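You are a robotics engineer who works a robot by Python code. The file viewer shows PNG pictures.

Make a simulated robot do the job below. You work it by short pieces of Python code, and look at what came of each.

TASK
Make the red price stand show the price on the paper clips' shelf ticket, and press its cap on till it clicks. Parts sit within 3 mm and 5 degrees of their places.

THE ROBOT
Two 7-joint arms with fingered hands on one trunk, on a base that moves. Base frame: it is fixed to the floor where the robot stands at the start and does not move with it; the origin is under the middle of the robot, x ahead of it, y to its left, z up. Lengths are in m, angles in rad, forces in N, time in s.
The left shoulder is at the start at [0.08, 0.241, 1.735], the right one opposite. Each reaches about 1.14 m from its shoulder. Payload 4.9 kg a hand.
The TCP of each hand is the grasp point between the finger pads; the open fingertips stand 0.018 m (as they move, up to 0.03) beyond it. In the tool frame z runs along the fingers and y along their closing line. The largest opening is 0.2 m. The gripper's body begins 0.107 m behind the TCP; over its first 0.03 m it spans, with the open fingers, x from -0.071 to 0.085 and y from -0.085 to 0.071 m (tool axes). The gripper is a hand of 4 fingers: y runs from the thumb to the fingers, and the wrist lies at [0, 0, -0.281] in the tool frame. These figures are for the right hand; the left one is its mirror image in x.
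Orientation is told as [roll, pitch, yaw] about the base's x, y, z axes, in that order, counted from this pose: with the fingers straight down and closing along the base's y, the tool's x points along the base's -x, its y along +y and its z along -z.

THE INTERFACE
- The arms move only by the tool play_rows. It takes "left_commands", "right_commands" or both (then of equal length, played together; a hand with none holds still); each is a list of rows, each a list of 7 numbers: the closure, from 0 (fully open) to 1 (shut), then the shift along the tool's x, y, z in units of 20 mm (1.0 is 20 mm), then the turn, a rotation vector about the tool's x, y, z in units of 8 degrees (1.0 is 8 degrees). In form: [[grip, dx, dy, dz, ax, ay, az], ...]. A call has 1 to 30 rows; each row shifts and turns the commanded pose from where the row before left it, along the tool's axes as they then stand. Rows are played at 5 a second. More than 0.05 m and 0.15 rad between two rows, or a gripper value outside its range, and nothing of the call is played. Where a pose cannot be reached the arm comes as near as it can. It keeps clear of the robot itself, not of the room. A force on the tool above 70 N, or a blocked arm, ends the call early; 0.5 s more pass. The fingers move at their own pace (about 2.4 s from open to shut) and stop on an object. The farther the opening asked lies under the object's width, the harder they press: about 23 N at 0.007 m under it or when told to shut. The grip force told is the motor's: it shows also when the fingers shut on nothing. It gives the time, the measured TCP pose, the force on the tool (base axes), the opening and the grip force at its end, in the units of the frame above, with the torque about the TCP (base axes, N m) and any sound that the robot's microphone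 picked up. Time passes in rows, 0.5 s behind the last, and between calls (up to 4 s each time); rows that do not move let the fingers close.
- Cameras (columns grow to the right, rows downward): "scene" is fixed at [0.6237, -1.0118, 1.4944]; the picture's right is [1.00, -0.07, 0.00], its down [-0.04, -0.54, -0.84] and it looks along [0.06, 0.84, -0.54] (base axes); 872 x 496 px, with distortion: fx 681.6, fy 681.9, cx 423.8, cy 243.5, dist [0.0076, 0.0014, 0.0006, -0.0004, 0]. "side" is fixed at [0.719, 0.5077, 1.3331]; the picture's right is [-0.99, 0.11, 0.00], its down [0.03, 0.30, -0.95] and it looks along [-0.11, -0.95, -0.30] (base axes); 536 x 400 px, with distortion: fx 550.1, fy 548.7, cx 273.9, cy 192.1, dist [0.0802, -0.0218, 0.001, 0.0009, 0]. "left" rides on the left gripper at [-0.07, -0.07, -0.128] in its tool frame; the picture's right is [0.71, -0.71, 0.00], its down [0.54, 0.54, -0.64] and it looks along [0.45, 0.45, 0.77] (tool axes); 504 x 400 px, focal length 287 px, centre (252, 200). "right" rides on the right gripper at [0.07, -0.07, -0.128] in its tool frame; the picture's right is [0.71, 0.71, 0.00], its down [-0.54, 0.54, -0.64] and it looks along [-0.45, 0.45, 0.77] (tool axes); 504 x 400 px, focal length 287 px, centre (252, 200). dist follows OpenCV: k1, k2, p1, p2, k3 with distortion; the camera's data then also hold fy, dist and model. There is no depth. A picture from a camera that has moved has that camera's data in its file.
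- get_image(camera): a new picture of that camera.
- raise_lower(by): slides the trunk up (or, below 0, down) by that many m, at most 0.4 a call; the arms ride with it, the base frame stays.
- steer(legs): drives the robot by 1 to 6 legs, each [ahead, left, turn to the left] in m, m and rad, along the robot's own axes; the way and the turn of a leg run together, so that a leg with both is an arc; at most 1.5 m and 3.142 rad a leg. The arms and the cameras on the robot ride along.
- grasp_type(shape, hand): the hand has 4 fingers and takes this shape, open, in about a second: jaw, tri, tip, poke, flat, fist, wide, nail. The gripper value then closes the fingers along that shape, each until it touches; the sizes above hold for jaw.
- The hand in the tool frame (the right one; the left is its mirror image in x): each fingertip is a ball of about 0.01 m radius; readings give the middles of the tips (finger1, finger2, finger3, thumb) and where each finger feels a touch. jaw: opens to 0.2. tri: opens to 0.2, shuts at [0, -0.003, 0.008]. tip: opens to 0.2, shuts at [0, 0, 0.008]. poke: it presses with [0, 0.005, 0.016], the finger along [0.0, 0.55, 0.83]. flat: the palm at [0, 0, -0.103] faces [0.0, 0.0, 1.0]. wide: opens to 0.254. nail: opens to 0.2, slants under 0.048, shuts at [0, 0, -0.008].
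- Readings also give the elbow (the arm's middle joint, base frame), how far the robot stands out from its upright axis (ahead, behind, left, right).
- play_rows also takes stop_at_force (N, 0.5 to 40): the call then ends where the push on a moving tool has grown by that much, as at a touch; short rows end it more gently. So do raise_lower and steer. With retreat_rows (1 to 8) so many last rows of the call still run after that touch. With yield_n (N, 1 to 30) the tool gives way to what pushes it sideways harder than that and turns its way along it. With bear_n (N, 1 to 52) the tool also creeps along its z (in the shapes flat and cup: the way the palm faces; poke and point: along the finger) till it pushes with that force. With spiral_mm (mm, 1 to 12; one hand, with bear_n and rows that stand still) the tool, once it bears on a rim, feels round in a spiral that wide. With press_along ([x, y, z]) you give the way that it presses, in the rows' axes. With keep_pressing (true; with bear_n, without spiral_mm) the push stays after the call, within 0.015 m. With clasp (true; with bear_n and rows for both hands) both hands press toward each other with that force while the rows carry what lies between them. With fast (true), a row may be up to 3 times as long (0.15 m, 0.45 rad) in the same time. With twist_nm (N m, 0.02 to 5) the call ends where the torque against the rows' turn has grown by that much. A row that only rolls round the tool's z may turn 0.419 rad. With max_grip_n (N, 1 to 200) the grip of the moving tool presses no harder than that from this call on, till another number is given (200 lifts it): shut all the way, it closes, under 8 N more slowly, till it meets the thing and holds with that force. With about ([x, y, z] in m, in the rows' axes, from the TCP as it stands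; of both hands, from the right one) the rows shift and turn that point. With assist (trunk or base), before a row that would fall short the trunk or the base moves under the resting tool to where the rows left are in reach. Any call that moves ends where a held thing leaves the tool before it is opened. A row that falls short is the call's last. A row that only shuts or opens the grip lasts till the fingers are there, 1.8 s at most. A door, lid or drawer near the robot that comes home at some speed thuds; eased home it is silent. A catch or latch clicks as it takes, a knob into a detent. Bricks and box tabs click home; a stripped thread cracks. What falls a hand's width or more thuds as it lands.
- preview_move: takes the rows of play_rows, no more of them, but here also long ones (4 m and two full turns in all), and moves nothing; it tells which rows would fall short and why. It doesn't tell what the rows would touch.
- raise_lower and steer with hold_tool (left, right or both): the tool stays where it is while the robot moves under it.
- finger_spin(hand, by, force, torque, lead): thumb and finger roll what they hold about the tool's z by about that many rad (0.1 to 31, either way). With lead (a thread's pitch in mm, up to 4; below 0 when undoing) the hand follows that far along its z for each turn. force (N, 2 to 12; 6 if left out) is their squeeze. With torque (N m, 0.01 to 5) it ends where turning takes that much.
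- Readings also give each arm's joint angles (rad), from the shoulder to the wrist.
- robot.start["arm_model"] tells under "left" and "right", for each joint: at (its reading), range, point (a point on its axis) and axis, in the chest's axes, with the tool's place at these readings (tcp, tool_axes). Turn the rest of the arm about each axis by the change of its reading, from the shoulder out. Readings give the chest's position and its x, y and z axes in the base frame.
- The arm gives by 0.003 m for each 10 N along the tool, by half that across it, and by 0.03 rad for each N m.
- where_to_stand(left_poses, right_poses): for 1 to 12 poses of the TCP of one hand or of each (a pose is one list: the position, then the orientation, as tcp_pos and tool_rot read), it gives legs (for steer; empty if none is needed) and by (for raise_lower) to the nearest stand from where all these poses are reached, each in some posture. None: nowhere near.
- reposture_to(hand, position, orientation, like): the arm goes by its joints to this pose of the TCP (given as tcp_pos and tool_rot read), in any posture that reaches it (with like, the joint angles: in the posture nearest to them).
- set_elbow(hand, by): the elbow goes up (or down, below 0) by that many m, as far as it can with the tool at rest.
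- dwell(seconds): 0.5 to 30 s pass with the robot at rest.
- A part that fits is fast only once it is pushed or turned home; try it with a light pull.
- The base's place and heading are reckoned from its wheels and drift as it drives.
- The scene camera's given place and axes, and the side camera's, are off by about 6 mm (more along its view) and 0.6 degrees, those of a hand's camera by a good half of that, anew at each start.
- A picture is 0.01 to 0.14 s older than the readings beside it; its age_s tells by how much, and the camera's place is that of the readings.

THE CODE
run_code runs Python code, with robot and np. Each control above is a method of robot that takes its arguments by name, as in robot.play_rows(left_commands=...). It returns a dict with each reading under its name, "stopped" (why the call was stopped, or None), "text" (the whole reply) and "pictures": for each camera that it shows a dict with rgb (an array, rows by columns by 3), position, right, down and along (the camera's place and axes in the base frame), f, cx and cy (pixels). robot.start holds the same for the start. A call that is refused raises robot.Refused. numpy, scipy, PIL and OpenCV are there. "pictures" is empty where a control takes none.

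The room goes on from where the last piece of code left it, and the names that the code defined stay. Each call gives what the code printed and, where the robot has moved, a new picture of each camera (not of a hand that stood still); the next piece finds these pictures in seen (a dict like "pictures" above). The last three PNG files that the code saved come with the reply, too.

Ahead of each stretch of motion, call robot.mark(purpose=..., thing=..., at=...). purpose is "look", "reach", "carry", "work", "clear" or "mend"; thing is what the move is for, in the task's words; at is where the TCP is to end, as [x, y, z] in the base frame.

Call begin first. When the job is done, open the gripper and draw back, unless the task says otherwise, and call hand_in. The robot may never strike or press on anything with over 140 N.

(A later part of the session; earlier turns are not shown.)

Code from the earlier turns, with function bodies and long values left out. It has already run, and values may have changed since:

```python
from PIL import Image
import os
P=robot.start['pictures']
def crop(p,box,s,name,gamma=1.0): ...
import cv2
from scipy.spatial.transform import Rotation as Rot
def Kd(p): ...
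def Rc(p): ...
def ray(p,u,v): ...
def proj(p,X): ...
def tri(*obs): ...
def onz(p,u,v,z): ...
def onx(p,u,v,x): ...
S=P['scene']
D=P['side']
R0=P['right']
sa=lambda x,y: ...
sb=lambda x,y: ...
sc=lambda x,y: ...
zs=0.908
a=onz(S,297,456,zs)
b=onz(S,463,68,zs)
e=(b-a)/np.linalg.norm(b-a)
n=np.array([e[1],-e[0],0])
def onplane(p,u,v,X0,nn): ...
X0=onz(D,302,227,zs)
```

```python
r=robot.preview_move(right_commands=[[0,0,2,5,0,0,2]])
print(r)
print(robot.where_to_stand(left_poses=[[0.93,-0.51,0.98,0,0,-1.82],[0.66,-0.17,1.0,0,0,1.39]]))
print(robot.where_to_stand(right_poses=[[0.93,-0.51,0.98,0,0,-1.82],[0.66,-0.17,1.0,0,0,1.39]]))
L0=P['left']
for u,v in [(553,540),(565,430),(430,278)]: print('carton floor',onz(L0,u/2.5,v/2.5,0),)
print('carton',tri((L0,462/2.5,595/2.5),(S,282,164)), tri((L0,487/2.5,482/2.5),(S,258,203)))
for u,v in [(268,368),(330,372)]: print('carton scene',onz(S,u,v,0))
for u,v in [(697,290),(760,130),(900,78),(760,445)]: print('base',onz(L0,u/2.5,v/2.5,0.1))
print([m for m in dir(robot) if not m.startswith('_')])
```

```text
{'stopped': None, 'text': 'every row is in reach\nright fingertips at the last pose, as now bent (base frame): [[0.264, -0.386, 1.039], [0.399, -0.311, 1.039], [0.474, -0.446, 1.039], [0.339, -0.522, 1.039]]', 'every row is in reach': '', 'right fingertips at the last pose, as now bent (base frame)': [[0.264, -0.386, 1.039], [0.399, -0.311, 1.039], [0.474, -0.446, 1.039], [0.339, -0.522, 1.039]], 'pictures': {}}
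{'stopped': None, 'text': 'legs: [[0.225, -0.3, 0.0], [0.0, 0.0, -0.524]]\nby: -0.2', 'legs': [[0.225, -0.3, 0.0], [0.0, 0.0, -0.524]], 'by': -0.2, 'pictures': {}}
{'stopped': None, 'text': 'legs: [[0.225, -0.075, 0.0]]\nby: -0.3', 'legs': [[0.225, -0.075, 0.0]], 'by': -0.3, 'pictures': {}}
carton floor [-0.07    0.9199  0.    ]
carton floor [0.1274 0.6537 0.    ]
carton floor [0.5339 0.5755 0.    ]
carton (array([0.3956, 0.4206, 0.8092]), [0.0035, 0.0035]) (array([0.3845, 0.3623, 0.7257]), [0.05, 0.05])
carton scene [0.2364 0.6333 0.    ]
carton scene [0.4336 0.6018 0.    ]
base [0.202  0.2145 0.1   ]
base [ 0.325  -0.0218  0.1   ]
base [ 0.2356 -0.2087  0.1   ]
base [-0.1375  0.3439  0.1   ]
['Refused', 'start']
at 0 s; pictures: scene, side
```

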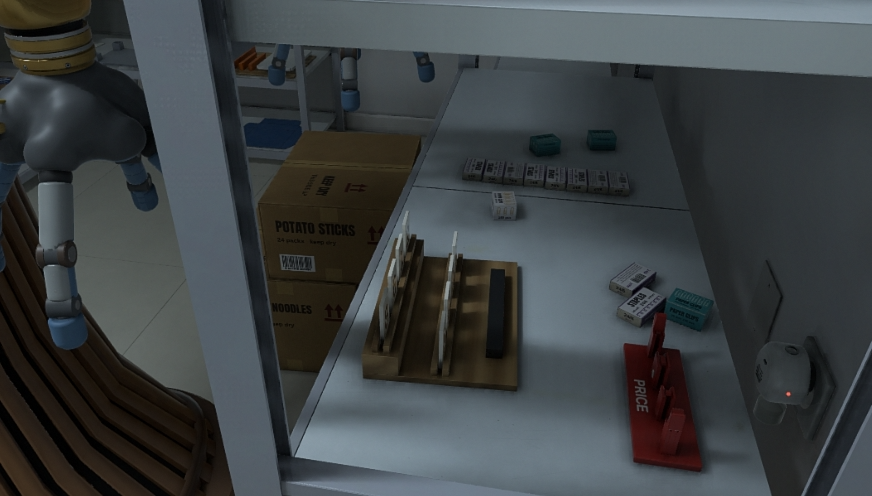

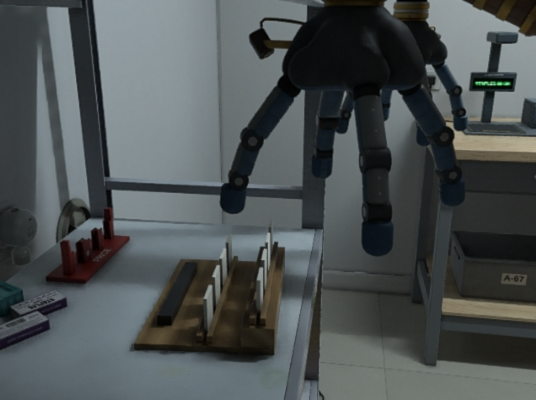

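```python
AM=robot.start['arm_model']
R00=np.diag([-1.,1,-1])
def Rt(rpy): return Rot.from_euler('xyz',rpy).as_matrix()@R00
def rpy_of(R): return Rot.from_matrix(R@R00.T).as_euler('xyz')
def fk(h,q,chest=(np.zeros(3),np.eye(3))):
    m=AM[h];R=np.eye(3);t=np.zeros(3);pts=[];ax=[]
    for i in range(7):
        a=np.array(m['axis'][i]);a/=np.linalg.norm(a);p=np.array(m['point'][i])
        pts.append(R@p+t);ax.append(R@a)
        Ri=Rot.from_rotvec(a*(q[i]-m['at'][i])).as_matrix()
        t=R@(p-Ri@p)+t;R=R@Ri
    T=R@np.array(m['tcp'])+t;Ra=R@np.array(m['tool_axes']).T
    c,C=chest
    return C@T+c,C@Ra,np.array(pts)@C.T+c,np.array(ax)@C.T
def chest_of(r): return np.array(r['chest position']),np.array(r['chest axes']).T
st=robot.start
for h in ['left','right']:
    T,Ra,pts,ax=fk(h,st[h+'_joint angles'],chest_of(st));print(T,rpy_of(Ra));print(pts)
ang=np.radians(-14.3);nn=np.array([np.cos(ang),np.sin(ang),0]);ee=np.array([-np.sin(ang),np.cos(ang),0]);zz=np.array([0,0,1.])
B=np.array([nn,ee,zz]).T
def sh(X): return np.array(X)@B
def ba(X): return np.array(X)@B.T
def ik(h,q,T,R,chest,it=30):
    q=np.array(q,float);rg=np.array(AM[h]['range'])
    for _ in range(it):
        T0,R0_,pts,ax=fk(h,q,chest)
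        er=np.r_[T-T0,0.3*Rot.from_matrix(R@R0_.T).as_rotvec()]
        if np.linalg.norm(er)<1e-4:break
        J=np.vstack([np.cross(ax,T0-pts).T,0.3*ax.T]);free=np.ones(7,bool)
        for k in range(4):
            Jf=J*free;dq=Jf.T@np.linalg.solve(Jf@Jf.T+1e-4*np.eye(6),er)
            bad=((q+dq<rg[:,0]+.02)&(dq<0)|(q+dq>rg[:,1]-.02)&(dq>0))&free
            if not bad.any():break
            free&=~bad
        q=np.clip(q+dq*min(1,0.2/max(1e-9,abs(dq).max())),rg[:,0]+.01,rg[:,1]-.01)
    return q,np.linalg.norm(er)
def clear(pts):
    # axis distances of upper arm / forearm to the top front beam, and the post
    out=[]
    for a,b in [(1,3),(3,5)]:
        s=sh(pts[a]+np.linspace(0,1,40)[:,None]*(pts[b]-pts[a]))
        def dbox(lo,hi): return np.linalg.norm(np.maximum(0,np.maximum(np.array(lo)-s,s-np.array(hi))),axis=1).min()
        out+= [min(dbox([.612,-.48,1.35],[.635,1.,1.41]),dbox([.612,-.48,1.372],[1.13,1.,1.41])),dbox([.612,-.49,0],[.665,-.42,1.6])]
    return np.round(out,3)
def yawR(psi,tilt=0): return Rot.from_rotvec(ee*-tilt).as_matrix()@Rt([0,0,psi])
def simpath(h,q,poses,chest,verbose=True):
    T0,Rp,_,_=fk(h,q,chest);res=[]
    for name,T,R in poses:
        rv=Rot.from_matrix(R@Rp.T).as_rotvec();mc=np.ones(4)*9
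        for s in np.linspace(0,1,15)[1:]:
            q,e_=ik(h,q,T0+s*(T-T0),Rot.from_rotvec(rv*s).as_matrix()@Rp,chest)
            pts=fk(h,q,chest)[2];mc=np.minimum(mc,clear(pts))
        T0,Rp=T,R
        if verbose:print(f'{name:7s}',np.round(q,2),'err %.3f'%e_,'elb',np.round(sh(pts[3]),2),'clr',clear(pts),'min',mc)
    return q
for h,bx,by,hd,cz in [('right',0.22,-0.03,0,1.45),('right',0.22,0.02,0,1.5),('left',0.2,-0.25,-0.4,1.45),('left',0.2,-0.25,-0.4,1.5)]:
    ch=(np.array([bx,by,cz]),Rot.from_euler('z',hd).as_matrix())
    print(h,bx,by,hd,cz,'base n,e',sh([bx,by,0]))
    pk=1.387;pl=-1.82
    if h=='left': pk-=2*np.pi
    mid=(pk+pl)/2
    poses=[]
    if h=='left': poses+=[('t1',ba([.67,0.05,1.0]),yawR(-1.6)),('t2',ba([.67,0.0,1.0]),yawR(-3.2))]
    for nm,X in [('A1',[.672,-.21,1.0]),('A4',[.672,0,1.0]),('B1',[.745,-.21,.973])]:
        poses+=[(nm,ba(X),yawR(pk)),('mid',ba([.86,-.2,1.01]),yawR(mid)),('slot3',ba([1.022,-.263,1.01]),yawR(pl)),('mid',ba([.86,-.2,1.01]),yawR(mid))]
    simpath(h,st[h+'_joint angles'],poses,ch)
```

```text
91 -0.2411  1.8447]
 [ 0.0791 -0.2411  1.7343]
 [ 0.0532 -0.2401  1.6027]
 [ 0.0272 -0.26    1.2886]
 [ 0.1444 -0.3312  1.3078]
 [ 0.3656 -0.4557  1.4276]
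 [ 0.3656 -0.4557  1.3576]]
right 0.22 -0.03 0 1.45 base n,e [0.2206 0.0253 0.    ]
A1      [-1.39 -0.82  1.28  2.47  0.87 -1.99 -2.28] err 0.000 elb [ 0.42 -0.5   1.14] clr [0.235 0.197 0.079 0.094] min [0.235 0.197 0.079 0.094]
mid     [-1.84 -0.78  1.74  2.03  0.87 -1.99 -0.86] err 0.009 elb [ 0.55 -0.45  1.14] clr [0.167 0.066 0.083 0.02 ] min [0.164 0.063 0.082 0.017]
slot3   [-1.84 -0.74  1.91  1.81  0.74 -1.77  0.42] err 0.091 elb [ 0.54 -0.44  1.13] clr [0.173 0.072 0.109 0.008] min [0.169 0.068 0.083 0.008]
mid     [-1.84 -1.02  1.57  2.01  1.07 -1.8  -0.7 ] err 0.000 elb [ 0.58 -0.5   1.22] clr [0.115 0.033 0.081 0.   ] min [0.088 0.033 0.081 0.   ]
A4      [-1.85 -0.78  1.26  2.42  0.82 -1.85 -1.86] err 0.048 elb [ 0.54 -0.43  1.13] clr [0.174 0.07  0.091 0.064] min [0.123 0.035 0.082 0.   ]
mid     [-1.85 -0.98  1.6   2.01  1.04 -1.83 -0.72] err 0.000 elb [ 0.58 -0.49  1.2 ] clr [0.125 0.036 0.081 0.   ] min [0.124 0.035 0.081 0.   ]
slot3   [-1.85 -1.    1.72  1.72  1.01 -1.63  0.57] err 0.067 elb [ 0.58 -0.5   1.22] clr [0.117 0.034 0.092 0.   ] min [0.117 0.034 0.082 0.   ]
mid     [-1.84 -1.01  1.58  2.01  1.06 -1.8  -0.7 ] err 0.000 elb [ 0.58 -0.5   1.22] clr [0.117 0.033 0.081 0.   ] min [0.117 0.033 0.081 0.   ]
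B1      [-1.63 -1.12  1.26  2.27  1.04 -1.65 -2.15] err 0.000 elb [ 0.51 -0.55  1.24] clr [0.146 0.117 0.101 0.009] min [0.115 0.039 0.084 0.   ]
mid     [-1.84 -1.01  1.58  2.01  1.06 -1.81 -0.71] err 0.000 elb [ 0.58 -0.49  1.21] clr [0.119 0.034 0.081 0.   ] min [0.119 0.034 0.081 0.   ]
slot3   [-1.84 -0.91  1.79  1.74  0.92 -1.69  0.52] err 0.072 elb [ 0.57 -0.48  1.18] clr [0.138 0.044 0.097 0.   ] min [0.09  0.032 0.082 0.   ]
mid     [-1.84 -1.01  1.58  2.01  1.06 -1.81 -0.71] err 0.000 elb [ 0.58 -0.49  1.21] clr [0.118 0.034 0.081 0.   ] min [0.118 0.034 0.081 0.   ]
right 0.22 0.02 0 1.5 base n,e [0.2082 0.0737 0.    ]
A1      [-1.15 -0.67  1.22  2.36  0.69 -1.99 -2.61] err 0.000 elb [ 0.33 -0.41  1.14] clr [0.273 0.277 0.078 0.151] min [0.273 0.277 0.078 0.149]
mid     [-1.81 -0.65  1.82  1.91  0.69 -1.99 -1.1 ] err 0.000 elb [ 0.51 -0.37  1.15] clr [0.181 0.119 0.081 0.094] min [0.181 0.119 0.081 0.094]
slot3   [-1.85 -1.03  1.66  1.57  1.02 -1.53  0.48] err 0.055 elb [ 0.57 -0.45  1.27] clr [0.084 0.042 0.074 0.   ] min [0.082 0.041 0.072 0.   ]
mid     [-1.77 -1.09  1.44  1.91  1.08 -1.62 -0.79] err 0.000 elb [ 0.55 -0.48  1.29] clr [0.085 0.061 0.059 0.   ] min [0.082 0.041 0.059 0.   ]
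A4      [-1.85 -0.71  1.27  2.32  0.74 -1.96 -1.97] err 0.000 elb [ 0.52 -0.36  1.15] clr [0.174 0.111 0.079 0.111] min [0.065 0.04  0.052 0.003]
mid     [-1.8  -0.66  1.81  1.91  0.71 -1.99 -1.09] err 0.000 elb [ 0.51 -0.37  1.15] clr [0.18  0.116 0.081 0.091] min [0.18  0.116 0.081 0.091]
slot3   [-1.85 -1.03  1.66  1.58  1.02 -1.53  0.48] err 0.055 elb [ 0.57 -0.45  1.27] clr [0.084 0.042 0.074 0.   ] min [0.083 0.042 0.072 0.   ]
mid     [-1.77 -1.09  1.44  1.91  1.08 -1.62 -0.79] err 0.000 elb [ 0.55 -0.48  1.29] clr [0.085 0.061 0.059 0.   ] min [0.083 0.042 0.059 0.   ]
B1      [-1.55 -1.12  1.18  2.16  0.99 -1.53 -2.29] err 0.000 elb [ 0.47 -0.52  1.29] clr [0.158 0.146 0.076 0.042] min [0.085 0.066 0.053 0.   ]
mid     [-1.76 -0.84  1.63  1.91  0.89 -1.84 -0.94] err 0.000 elb [ 0.52 -0.43  1.21] clr [0.152 0.09  0.081 0.046] min [0.152 0.09  0.079 0.039]
slot3   [-1.84 -0.9   1.78  1.61  0.88 -1.62  0.41] err 0.063 elb [ 0.55 -0.43  1.23] clr [0.121 0.059 0.09  0.013] min [0.065 0.038 0.054 0.   ]
mid     [-1.78 -1.12  1.42  1.91  1.1  -1.59 -0.77] err 0.000 elb [ 0.55 -0.48  1.3 ] clr [0.075 0.058 0.05  0.   ] min [0.07 0.04 0.05 0.  ]
left 0.2 -0.25 -0.4 1.45 base n,e [ 0.2556 -0.1929  0.    ]
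t1      [-1.26  0.83  1.9   2.51 -0.87 -1.98 -0.85] err 0.000 elb [ 0.46 -0.28  1.14] clr [0.208 0.212 0.078 0.212] min [0.208 0.212 0.078 0.204]
t2      [-1.43  0.83  1.9   2.51 -0.87 -1.98 -2.29] err 0.000 elb [ 0.4  -0.29  1.14] clr [0.231 0.246 0.078 0.243] min [0.21  0.214 0.078 0.214]
A1      [-1.79  0.63  1.55  2.16 -0.78 -1.98 -2.94] err 0.076 elb [ 0.31 -0.23  1.09] clr [0.249 0.359 0.11  0.163] min [0.237 0.257 0.078 0.163]
mid     [-1.25  1.07  1.54  1.9  -1.1  -1.75 -1.98] err 0.000 elb [ 0.47 -0.34  1.24] clr [0.174 0.157 0.081 0.12 ] min [0.174 0.157 0.081 0.12 ]
slot3   [-0.91  1.29  1.56  1.29 -1.3  -1.5  -0.23] err 0.000 elb [ 0.61 -0.32  1.33] clr [0.019 0.101 0.021 0.101] min [0.019 0.091 0.021 0.089]
mid     [-1.25  1.08  1.55  1.9  -1.11 -1.74 -1.99] err 0.000 elb [ 0.47 -0.35  1.24] clr [0.172 0.156 0.081 0.118] min [0.027 0.091 0.026 0.089]
A4      [-1.77  0.33  1.81  2.26 -0.47 -1.96 -2.91] err 0.171 elb [ 0.36 -0.11  1.02] clr [0.246 0.402 0.156 0.331] min [0.182 0.165 0.082 0.128]
mid     [-1.25  1.09  1.56  1.9  -1.11 -1.73 -1.99] err 0.000 elb [ 0.48 -0.35  1.24] clr [0.171 0.155 0.081 0.117] min [0.171 0.155 0.081 0.117]
slot3   [-0.91  1.3   1.58  1.29 -1.32 -1.49 -0.24] err 0.000 elb [ 0.61 -0.32  1.33] clr [0.015 0.1   0.017 0.1  ] min [0.015 0.09  0.017 0.088]
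mid     [-1.25  1.1   1.57  1.9  -1.12 -1.72 -2.  ] err 0.000 elb [ 0.48 -0.35  1.25] clr [0.169 0.154 0.081 0.115] min [0.023 0.09  0.022 0.087]
B1      [-1.81  0.55  1.61  2.14 -0.65 -1.89 -2.97] err 0.061 elb [ 0.32 -0.2   1.07] clr [0.248 0.37  0.144 0.189] min [0.179 0.162 0.084 0.12 ]
mid     [-1.25  1.08  1.56  1.9  -1.11 -1.74 -1.99] err 0.000 elb [ 0.48 -0.35  1.24] clr [0.172 0.156 0.081 0.118] min [0.172 0.156 0.081 0.118]
slot3   [-0.91  1.3   1.57  1.29 -1.31 -1.5  -0.24] err 0.000 elb [ 0.61 -0.32  1.33] clr [0.016 0.1   0.019 0.1  ] min [0.016 0.09  0.019 0.088]
mid     [-1.25  1.09  1.56  1.9  -1.12 -1.72 -2.  ] err 0.000 elb [ 0.48 -0.35  1.25] clr [0.17  0.154 0.081 0.116] min [0.024 0.09  0.024 0.088]
left 0.2 -0.25 -0.4 1.5 base n,e [ 0.2556 -0.1929  0.    ]
t1      [-1.43  0.69  2.04  2.44 -0.67 -1.99 -0.66] err 0.000 elb [ 0.4  -0.24  1.14] clr [0.229 0.28  0.078 0.28 ] min [0.211 0.28  0.078 0.207]
t2      [-1.59  0.69  2.03  2.44 -0.67 -1.99 -2.1 ] err 0.000 elb [ 0.36 -0.24  1.14] clr [0.247 0.313 0.078 0.299] min [0.231 0.282 0.078 0.282]
A1      [-1.84  0.57  1.63  2.1  -0.68 -1.95 -2.9 ] err 0.066 elb [ 0.31 -0.2   1.12] clr [0.256 0.375 0.107 0.17 ] min [0.25  0.322 0.077 0.17 ]
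mid     [-1.26  0.97  1.57  1.85 -0.99 -1.73 -1.92] err 0.000 elb [ 0.47 -0.32  1.25] clr [0.173 0.176 0.081 0.137] min [0.173 0.176 0.081 0.137]
slot3   [-0.9   1.23  1.58  1.23 -1.25 -1.45 -0.21] err 0.000 elb [ 0.61 -0.31  1.35] clr [0.    0.112 0.    0.112] min [0.    0.102 0.    0.1  ]
mid     [-1.26  0.99  1.58  1.85 -1.   -1.71 -1.93] err 0.000 elb [ 0.47 -0.33  1.25] clr [0.171 0.173 0.08  0.134] min [0.009 0.102 0.004 0.1  ]
A4      [-1.79  0.25  1.84  2.15 -0.35 -1.98 -2.9 ] err 0.150 elb [ 0.37 -0.07  1.06] clr [0.245 0.423 0.144 0.351] min [0.182 0.185 0.082 0.145]
mid     [-1.26  1.    1.59  1.85 -1.01 -1.71 -1.94] err 0.000 elb [ 0.47 -0.33  1.26] clr [0.17  0.172 0.078 0.132] min [0.17  0.172 0.078 0.132]
slot3   [-0.9   1.24  1.6   1.23 -1.27 -1.44 -0.21] err 0.000 elb [ 0.61 -0.31  1.36] clr [0.    0.111 0.    0.111] min [0.    0.1   0.    0.098]
mid     [-1.26  1.01  1.6   1.85 -1.02 -1.69 -1.95] err 0.000 elb [ 0.47 -0.33  1.26] clr [0.167 0.17  0.076 0.13 ] min [0.008 0.1   0.    0.098]
B1      [-1.75  0.43  1.57  2.07 -0.49 -1.97 -2.94] err 0.023 elb [ 0.35 -0.15  1.09] clr [0.25  0.376 0.131 0.211] min [0.178 0.179 0.081 0.135]
mid     [-1.26  0.95  1.55  1.85 -0.97 -1.75 -1.91] err 0.000 elb [ 0.47 -0.32  1.24] clr [0.176 0.179 0.081 0.14 ] min [0.176 0.179 0.081 0.14 ]
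slot3   [-0.9   1.22  1.57  1.23 -1.24 -1.46 -0.2 ] err 0.000 elb [ 0.61 -0.31  1.35] clr [0.002 0.113 0.002 0.113] min [0.002 0.104 0.002 0.102]
mid     [-1.26  0.96  1.56  1.85 -0.99 -1.73 -1.92] err 0.000 elb [ 0.47 -0.32  1.25] clr [0.174 0.177 0.081 0.138] min [0.012 0.104 0.008 0.102]
at 0 s; pictures: none, as the robot has not moved
```

```python
Lu,Lf=0.449,0.415
def elbow(Sh,W,sw):
    d=W-Sh;D_=np.linalg.norm(d);u=d/D_
    a=(Lu**2-Lf**2+D_**2)/(2*D_)
    if a>=Lu: return None
    r=np.sqrt(Lu**2-a**2);dn=-zz+u*u[2];dn/=np.linalg.norm(dn);lf=np.cross(dn,u)
    if lf[1]<0: lf=-lf
    return Sh+a*u+r*(np.cos(sw)*dn+np.sin(sw)*lf)
def clr2(Sh,E,W):
    pts=np.zeros((7,3));pts[1]=ba(Sh);pts[3]=ba(E);pts[5]=ba(W);return clear(pts)
for sn in [0.26,0.31,0.36]:
  for se in [0.05,-0.05,-0.15]:
    for sz in [1.45,1.5,1.56]:
        Sh=np.array([sn,se,sz]);o=[]
        for W in [np.array([.672,-.21,1.29]),np.array([.672,0,1.29]),np.array([.745,-.1,1.265])]:
            for sw in np.radians(np.arange(0,90,1)):
                E=elbow(Sh,W,sw)
                if W[2]-E[2]<Lf*np.sin(0.42):break
            o.append((int(np.degrees(sw)),int(np.degrees(np.arctan2(*(W-E)[1::-1])))))
        W=np.array([1.022,-.263,1.29]);s=''
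        for sw in [0,np.radians(max(x[0] for x in o))]:
            E=elbow(Sh,W,sw)
            s+=f' | {np.round(E,2)} {clr2(Sh,E,W)[[0,2]]}' if E is not None else ' none'
        print(sn,se,sz,o,s)
print('counter leg',onz(D,430,364,0),onz(D,416,302,0),'wall',onz(D,370,293,0))
```

```text
0.26 0.05 1.45 [(44, -71), (47, -52), (38, -50)]  | [ 0.64 -0.11  1.27] [0.064 0.082] | [ 0.67 -0.04  1.3 ] [0.028 0.065]
0.26 0.05 1.5 [(33, -61), (37, -42), (23, -36)]  | [ 0.64 -0.11  1.32] [0.019 0.034] | [ 0.66 -0.06  1.33] [0.002 0.031]
0.26 0.05 1.56 [(0, -32), (14, -19), (0, -17)]  none none
0.26 -0.05 1.45 [(46, -64), (47, -38), (39, -40)]  | [ 0.63 -0.15  1.22] [0.104 0.082] | [ 0.67 -0.05  1.26] [0.055 0.082]
0.26 -0.05 1.5 [(36, -54), (37, -28), (25, -27)]  | [ 0.62 -0.15  1.26] [0.071 0.082] | [ 0.65 -0.07  1.28] [0.038 0.069]
0.26 -0.05 1.56 [(11, -31), (14, -6), (0, -5)]  | [ 0.62 -0.15  1.32] [0.023 0.034] | [ 0.63 -0.13  1.32] [0.015 0.031]
0.26 -0.15 1.45 [(47, -53), (46, -23), (39, -28)]  | [ 0.62 -0.2   1.19] [0.123 0.082] | [ 0.65 -0.08  1.25] [0.072 0.082]
0.26 -0.15 1.5 [(37, -43), (36, -13), (25, -16)]  | [ 0.62 -0.2   1.23] [0.093 0.082] | [ 0.64 -0.11  1.26] [0.059 0.082]
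0.26 -0.15 1.56 [(14, -21), (12, 9), (0, 5)]  | [ 0.61 -0.2   1.29] [0.051 0.064] | [ 0.62 -0.17  1.29] [0.045 0.06 ]
0.31 0.05 1.45 [(46, -78), (48, -56), (41, -56)]  | [ 0.65 -0.1   1.2 ] [0.098 0.082] | [0.71 0.01 1.25] [0.042 0.082]
0.31 0.05 1.5 [(36, -68), (38, -45), (28, -44)]  | [ 0.64 -0.1   1.24] [0.067 0.082] | [ 0.69 -0.01  1.27] [0.027 0.082]
0.31 0.05 1.56 [(11, -45), (14, -22), (0, -19)]  | [ 0.64 -0.1   1.3 ] [0.024 0.055] | [ 0.66 -0.07  1.3 ] [0.014 0.055]
0.31 -0.05 1.45 [(48, -70), (48, -40), (42, -45)]  | [ 0.64 -0.15  1.17] [0.12  0.082] | [ 0.7  -0.01  1.23] [0.06  0.082]
0.31 -0.05 1.5 [(38, -60), (38, -29), (29, -33)]  | [ 0.63 -0.15  1.2 ] [0.094 0.082] | [ 0.68 -0.04  1.24] [0.05  0.082]
0.31 -0.05 1.56 [(14, -38), (14, -6), (0, -6)]  | [ 0.63 -0.14  1.26] [0.059 0.082] | [ 0.64 -0.1   1.26] [0.048 0.082]
0.31 -0.15 1.45 [(48, -57), (48, -24), (42, -32)]  | [ 0.64 -0.2   1.15] [0.132 0.082] | [ 0.68 -0.04  1.22] [0.075 0.082]
0.31 -0.15 1.5 [(38, -47), (38, -14), (29, -20)]  | [ 0.63 -0.2   1.18] [0.107 0.082] | [ 0.66 -0.07  1.23] [0.067 0.082]
0.31 -0.15 1.56 [(14, -23), (14, 8), (0, 6)]  | [ 0.62 -0.2   1.23] [0.076 0.082] | [ 0.63 -0.15  1.24] [0.068 0.082]
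0.36 0.05 1.45 [(47, -85), (49, -60), (43, -62)]  | [ 0.67 -0.1   1.16] [0.102 0.082] | [0.75 0.04 1.23] [0.038 0.082]
0.36 0.05 1.5 [(37, -75), (39, -48), (29, -49)]  | [ 0.66 -0.09  1.19] [0.076 0.082] | [0.72 0.02 1.24] [0.027 0.082]
0.36 0.05 1.56 [(14, -52), (12, -21), (0, -21)]  | [ 0.65 -0.09  1.24] [0.044 0.082] | [ 0.67 -0.05  1.25] [0.03  0.082]
0.36 -0.05 1.45 [(49, -76), (49, -42), (43, -49)]  | [ 0.66 -0.15  1.13] [0.117 0.082] | [0.73 0.02 1.21] [0.053 0.082]
0.36 -0.05 1.5 [(39, -66), (39, -30), (31, -37)]  | [ 0.65 -0.14  1.17] [0.095 0.082] | [ 0.7  -0.01  1.22] [0.045 0.082]
0.36 -0.05 1.56 [(14, -41), (12, -2), (0, -7)]  | [ 0.63 -0.14  1.21] [0.067 0.082] | [ 0.65 -0.09  1.22] [0.054 0.082]
0.36 -0.15 1.45 [(49, -62), (49, -24), (43, -34)]  | [ 0.65 -0.2   1.11] [0.125 0.082] | [ 0.71 -0.01  1.2 ] [0.067 0.082]
0.36 -0.15 1.5 [(39, -50), (39, -13), (31, -22)]  | [ 0.64 -0.2   1.15] [0.105 0.082] | [ 0.68 -0.04  1.2 ] [0.062 0.082]
0.36 -0.15 1.56 [(12, -22), (14, 11), (0, 7)]  | [ 0.62 -0.19  1.2 ] [0.08  0.082] | [ 0.64 -0.14  1.21] [0.07  0.082]
counter leg [-0.1243 -1.3416  0.    ] [-0.2519 -1.8365  0.    ] wall [-0.0541 -1.9495  0.    ]
at 0 s; pictures: none, as the robot has not moved
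```

```python
from scipy.interpolate import PchipInterpolator
last=robot.start
def pose(h,r=None):
    r=r or last;return np.array(r[h+'_tcp_pos'],float),Rt(r[h+'_tool_rot'])
# state: n,e,z (shelf axes), yaw, tilt (fingers inward, about e), side tilt (about n), grip
def R_of(psi,tilt=0,side=0): return Rot.from_rotvec(nn*side-ee*tilt).as_matrix()@Rt([0,0,psi])
def state(h,grip,r=None,near=None):
    T,R=pose(h,r);z=R[:,2];ax=np.cross(-zz,z);s=np.linalg.norm(ax)
    rv=ax/s*np.arctan2(s,-z[2]) if s>1e-9 else np.zeros(3)
    psi=rpy_of(Rot.from_rotvec(-rv).as_matrix()@R)[2]
    if near is not None: psi+=2*np.pi*np.round((near-psi)/(2*np.pi))
    return np.r_[sh(T),psi,-rv@ee,rv@nn,grip]
def plan(s0,wps,v=0.035,w=0.13,N=None):
    W=np.array([s0]+list(wps),float)
    d=np.maximum.reduce([np.linalg.norm(np.diff(W[:,:3],axis=0),axis=1)/v,np.linalg.norm(np.diff(W[:,3:6],axis=0),axis=1)/w,np.full(len(W)-1,0.3)])
    t=np.r_[0,np.cumsum(d)];f=PchipInterpolator(t,W)
    n=N or int(np.ceil(t[-1]))+2
    while True:
        k=np.arange(n)+.5;vel=np.minimum(1,np.minimum(k,n-k)/2.);u=np.cumsum(vel)/vel.sum()
        Sx=np.vstack([s0,f(u*t[-1])]);rows=to_rows(Sx)
        a=np.array(rows)
        if N or (np.linalg.norm(a[:,1:4],axis=1).max()<2.45 and np.linalg.norm(a[:,4:],axis=1).max()<1.06): return rows,Sx
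        n+=1
def to_rows(Sx):
    rows=[]
    for a,b in zip(Sx[:-1],Sx[1:]):
        Ra,Rb=R_of(*a[3:6]),R_of(*b[3:6])
        rows.append([float(np.clip(b[6],0,1))]+list(map(float,Ra.T@ba(b[:3]-a[:3])/0.02))+list(map(float,Rot.from_matrix(Ra.T@Rb).as_rotvec()/np.radians(8))))
    return rows
def rep(r,h='right'):
    global last;last=r
    s=state(h,0,r)
    pts=fk(h,r[h+'_joint angles'],chest_of(r))[2]
    print('t',r['time'],'stopped',r['stopped'],'| nez',s[:3],'yaw/tilt/side',np.degrees(s[3:6]).round(1),'F',r[h+'_contact_force'],'M',r[h+'_moment'],'w',r[h+'_grip_width'],'gf',r[h+'_gripper_force'])
    print('   q',r[h+'_joint angles'],'elb',sh(r[h+'_elbow']).round(3),'sh',sh(pts[1]).round(3),'clr',clear(pts))
    known=set(robot.start.keys())
    for k in r:
        if k not in known: print('   ',k,':',r[k])
sR=state('right',0);sL=state('left',0)
gR=[0.499,-0.165,1.092,np.radians(-45),0,0,0]
gL=list(sh([0.33,0.33,1.18]))+[np.radians(20),0,0,0.8]
rR,_=plan(sR,[gR],N=13);rL,_=plan(sL,[gL],N=13)
print(np.abs(np.array(rL)).max(0),np.abs(np.array(rR)).max(0))
print(robot.preview_move(left_commands=rL,right_commands=rR)['text'])
```

```text
[0.8    1.1176 1.7853 0.0765 0.0007 0.0002 0.2273] [0.     0.2764 0.8565 0.2475 0.0006 0.0004 0.5114]
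every row is in reach
left fingertips at the last pose, as now bent (base frame): [[0.433, 0.369, 1.173], [0.292, 0.434, 1.172], [0.227, 0.293, 1.173], [0.367, 0.228, 1.173]]
right fingertips at the last pose, as now bent (base frame): [[0.366, -0.205, 1.085], [0.52, -0.205, 1.085], [0.52, -0.36, 1.085], [0.365, -0.36, 1.085]]
at 0 s; pictures: scene, side
```

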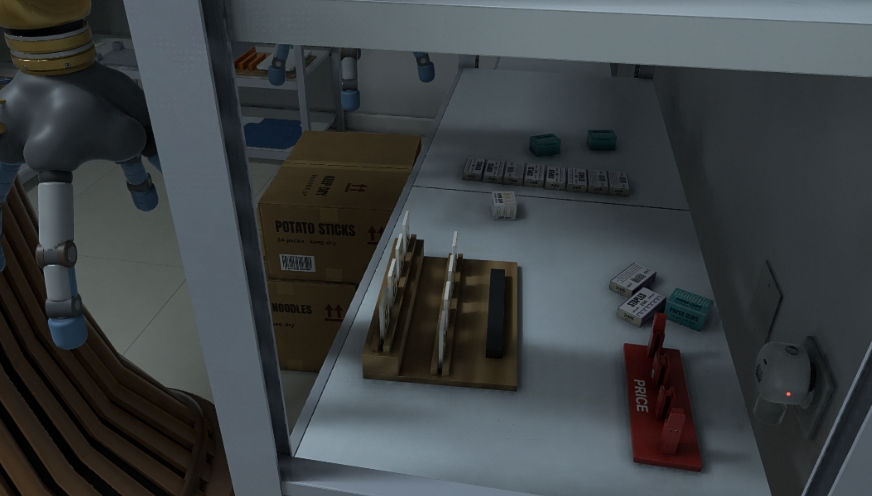

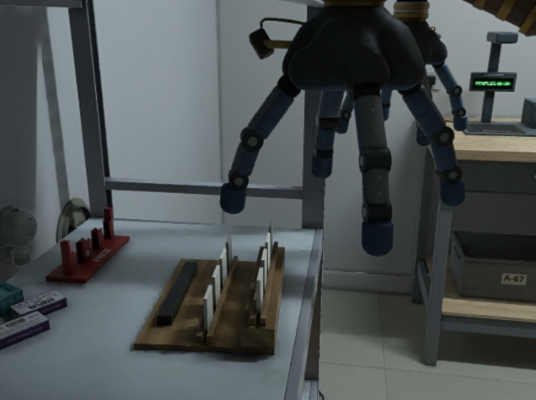

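```python
gL=list(sh([0.33,0.33,1.16]))+[0,0,0,0.8]
rL,_=plan(sL,[gL],N=13)
robot.mark(purpose="look",thing="paper clips' shelf ticket",at=list(map(float,ba([0.499,-0.165,0.917]))))
r=robot.play_rows(left_commands=rL,right_commands=rR);rep(r,'left');rep(r)
shots=[(robot.start,P),(r,r['pictures'])]
print(r['pictures'].keys())
```

```text
t 5.9 stopped None | nez [0.2385 0.4017 1.1606] yaw/tilt/side [-0.   0.1 -0. ] F [0.6, -1.1, -0.2] M [0.0, -0.01, -0.01] w 0.0394 gf 0.0
   q [-1.412, 0.773, 2.321, 2.389, -0.543, -1.768, 0.377] elb [ 0.164 -0.005  1.395] sh [0.017 0.253 1.733] clr [0.451 0.614 0.378 0.614]
    left joints allow a turn about the tool's z of : [3.665, -3.491]
    right joints allow a turn about the tool's z of : [4.014, -2.269]
t 5.9 stopped None | nez [ 0.4974 -0.1642  1.0917] yaw/tilt/side [-45.   -0.3   0.2] F [-0.1, 0.0, -0.2] M [0.01, -0.04, 0.0] w 0.1998 gf 0.0
   q [-0.021, -0.188, 0.117, 2.07, 0.026, -1.885, -0.873] elb [ 0.095 -0.233  1.287] sh [ 0.136 -0.214  1.734] clr [0.503 0.526 0.115 0.279]
    left joints allow a turn about the tool's z of : [3.665, -3.491]
    right joints allow a turn about the tool's z of : [4.014, -2.269]
dict_keys([])
at 6 s; pictures: scene, right, left, side
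```

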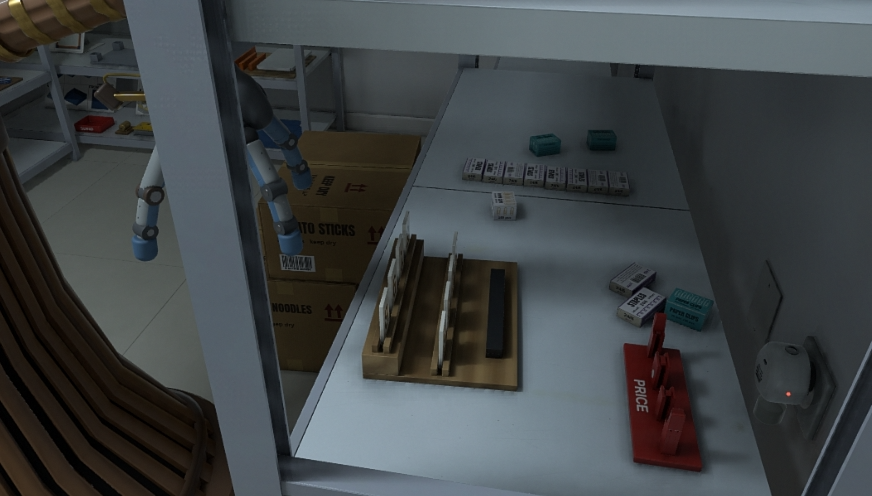

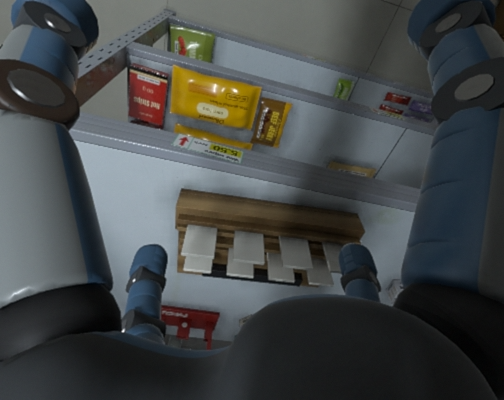

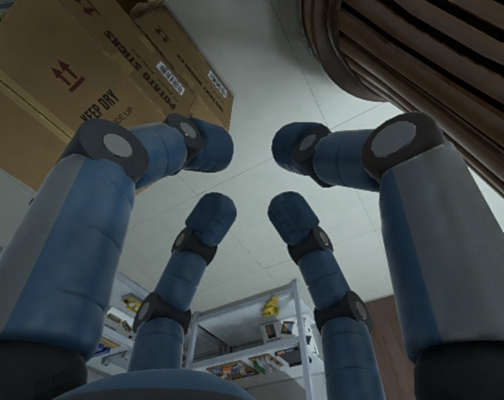

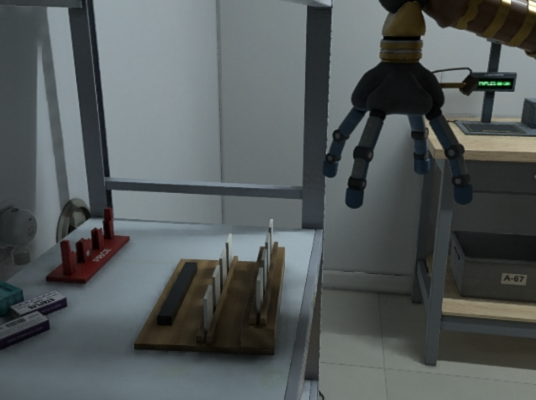

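```python
shots=[(robot.start,P),(last,dict(seen))]
r=robot.raise_lower(by=-0.175);rep(r)
def snap(cam='right',n=1):
    ps=[robot.get_image(camera=cam)['pictures'][cam] for _ in range(n)]
    p=dict(ps[0]);p['rgb']=np.mean([q['rgb'].astype(float) for q in ps],0);return p
pt=snap('right',4)
def rectify(p,O,U,V,w,h,res,name=None,gamma=0.8):
    # O top-left corner, U right, V down (base axes)
    a,b=np.meshgrid(np.arange(int(w/res))*res,np.arange(int(h/res))*res)
    X=O+a[...,None]*U+b[...,None]*V
    uv=proj(p,X.reshape(-1,3)).reshape(a.shape+(2,)).astype(np.float32)
    im=cv2.remap(np.asarray(p['rgb'],np.float32),uv[...,0],uv[...,1],cv2.INTER_LANCZOS4)
    im=np.clip(im,0,255);im=(255*(im/im.max())**gamma).astype(np.uint8)
    if name: Image.fromarray(im).save(name)
    return im
rectify(pt,ba([0.612,-0.08,0.92]),-ee,-zz,0.2,0.1,0.00015,'a.png');
```

```text
t 8.7 stopped None | nez [ 0.4965 -0.1657  0.9177] yaw/tilt/side [-45.   -0.3   0.2] F [1.0, 0.6, -0.6] M [0.0, 0.01, 0.0] w 0.1998 gf 0.0
   q [-0.023, -0.19, 0.119, 2.068, 0.026, -1.881, -0.871] elb [ 0.097 -0.229  1.114] sh [ 0.135 -0.214  1.56 ] clr [0.489 0.52  0.191 0.28 ]
at 9 s; pictures: scene, right, left, side, a.png
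```

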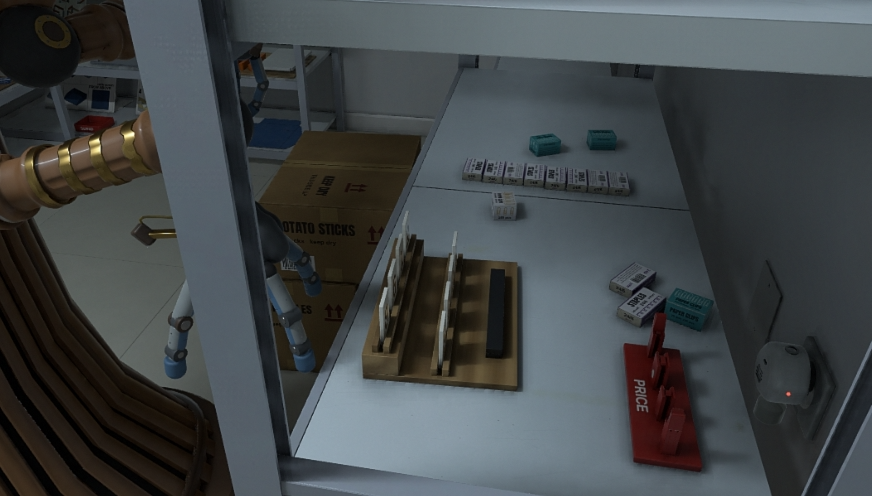

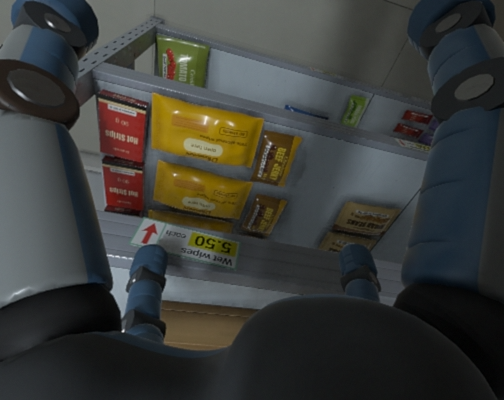

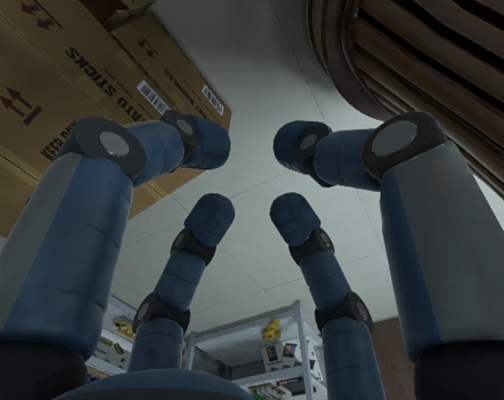

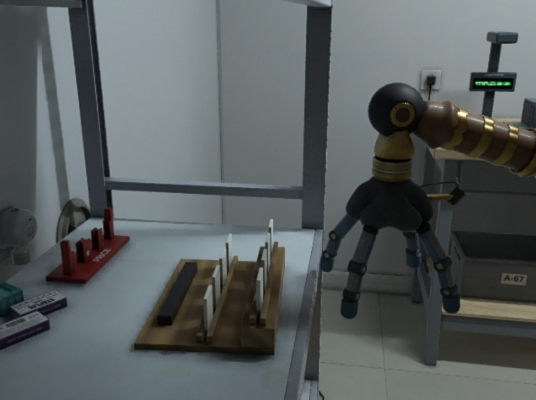

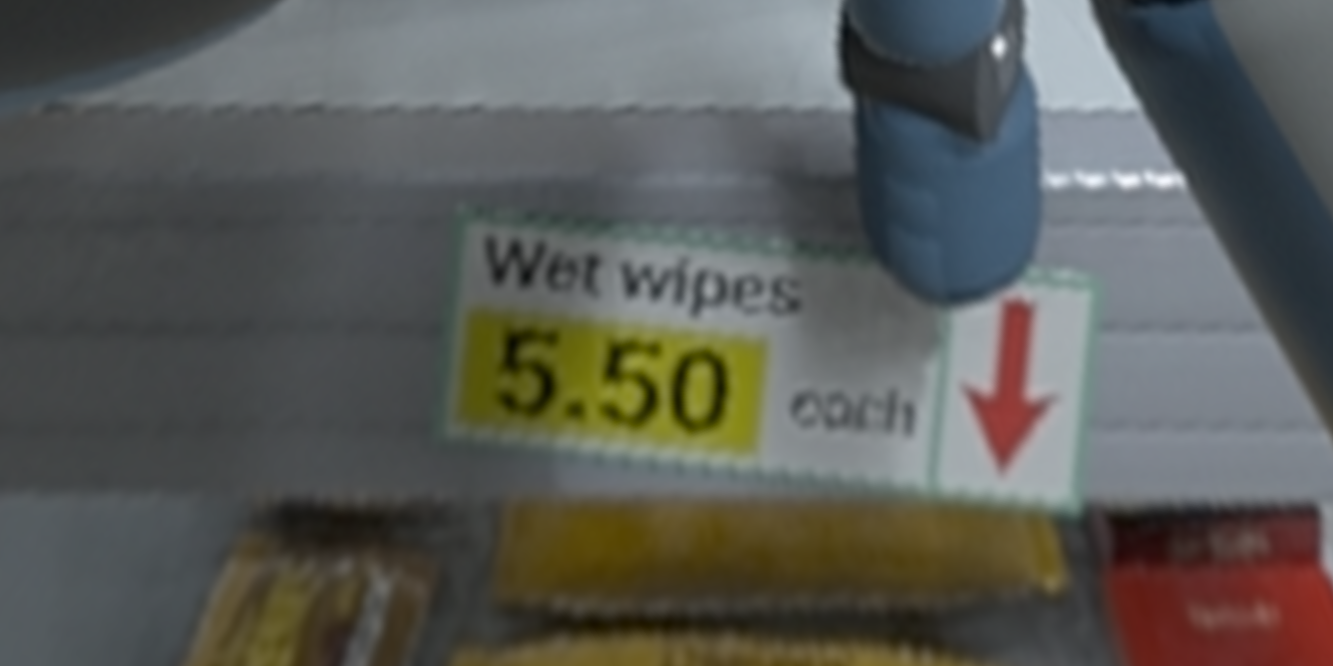

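```python
shots.append((last,dict(seen)))
ims=[]
for p in [P['right'],shots[1][1]['right'],pt]:
    ims.append(rectify(p,ba([0.612,0.9,1.0]),-ee,-zz,1.5,0.9,0.002,None,0.7))
Image.fromarray(np.vstack([np.hstack(ims[:2]),np.hstack([ims[2],rectify(snap('side',4),ba([0.612,0.9,1.5]),-ee,-zz,1.5,0.9,0.002,None,0.7)])])).save('a.png')
sd=snap('side',6)
crop(sd,(250,0,350,400),3.2,'b.png',0.7)
crop(pt,(370,100,450,170),14,'c.png',0.6)
for u,v in [(545,145),(601,140),(505,205),(545,178),(690,308)]: print(sh(onz(S,u,v,0.925)))
```

```text
[0.8629 0.4636 0.925 ]
[0.9747 0.5095 0.925 ]
[0.8044 0.2009 0.925 ]
[0.8681 0.3159 0.925 ]
[ 1.0748 -0.0392  0.925 ]
at 9 s; pictures: a.png, b.png, c.png
```

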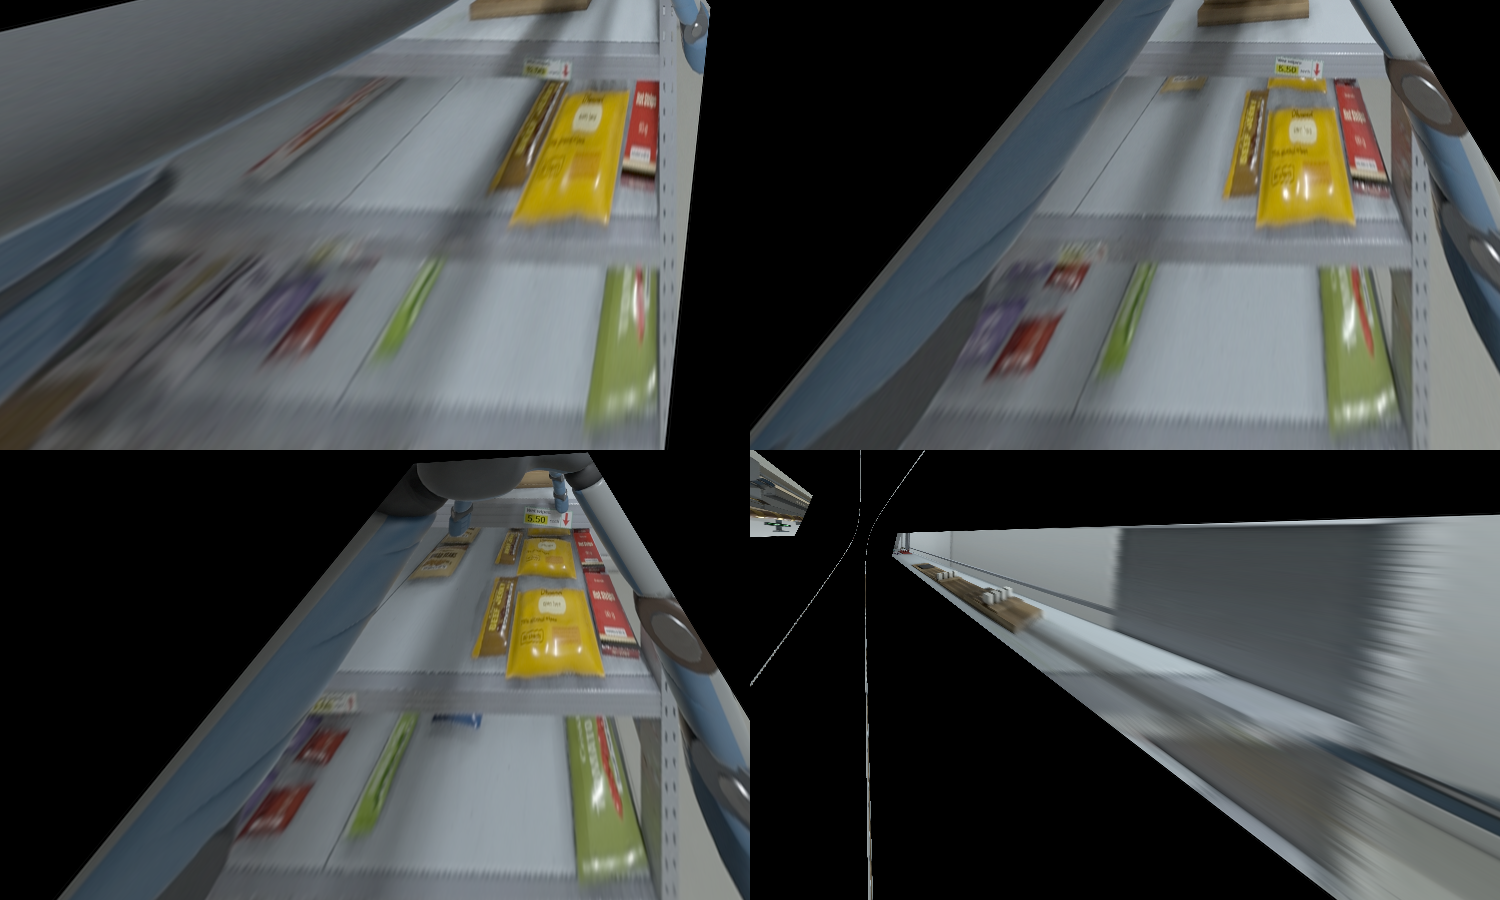

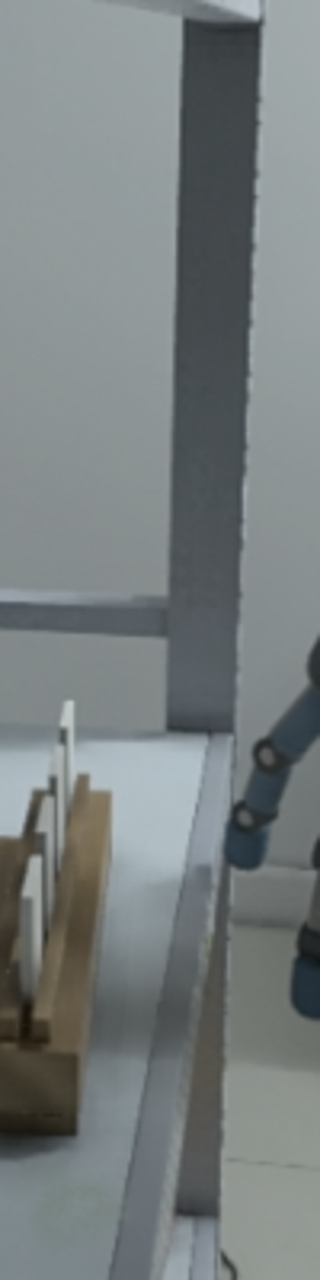

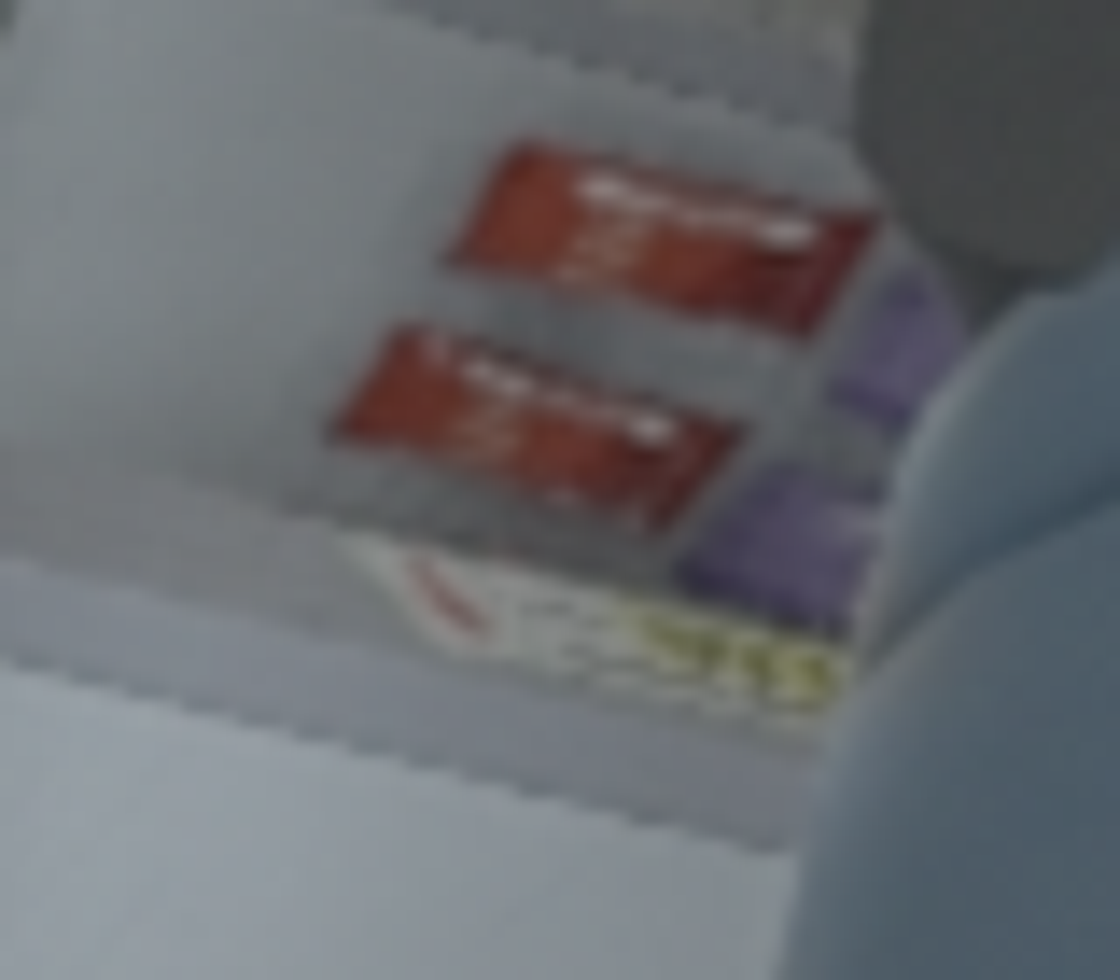

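```python
from PIL import ImageDraw
def over(p,pts,box,s,name=None,gamma=0.7,lines=()):
    im=(255*(np.asarray(p['rgb'])/255.)**gamma).astype(np.uint8)
    I=Image.fromarray(im).crop(box);I=I.resize((int(I.width*s),int(I.height*s)),Image.BICUBIC);d=ImageDraw.Draw(I)
    f=lambda X:(proj(p,X)+.5-np.array(box[:2]))*s
    if len(pts):
        for u,v in f(pts): d.line([u-5,v,u+5,v],fill='red');d.line([u,v-5,u,v+5],fill='red')
    for l in lines: d.line([tuple(x) for x in f(l)],fill='lime')
    if name:I.save(name)
    return I
def handpts(r,h):
    T,R=pose(h,r);tips=np.array(r[h+'_fingertips'])
    return np.vstack([T+tips@R.T,T+(tips+[0,0,.01])@R.T,T+R@[0,0,-.281],r[h+'_elbow']])
over(sd,handpts(last,'right'),(300,60,536,340),4,'a.png',lines=[ba([[.612,e_,1.35] for e_ in np.linspace(-.43,.2,5)])])
over(P['side'],handpts(robot.start,'left'),(200,0,500,280),4,'b.png',lines=[ba([[.612,e_,1.35] for e_ in np.linspace(-.43,.2,5)])])
over(seen['scene'],np.vstack([handpts(last,'right'),handpts(last,'left')]),(0,0,400,400),3,'c.png');
```

```text
at 9 s; pictures: a.png, b.png, c.png
```

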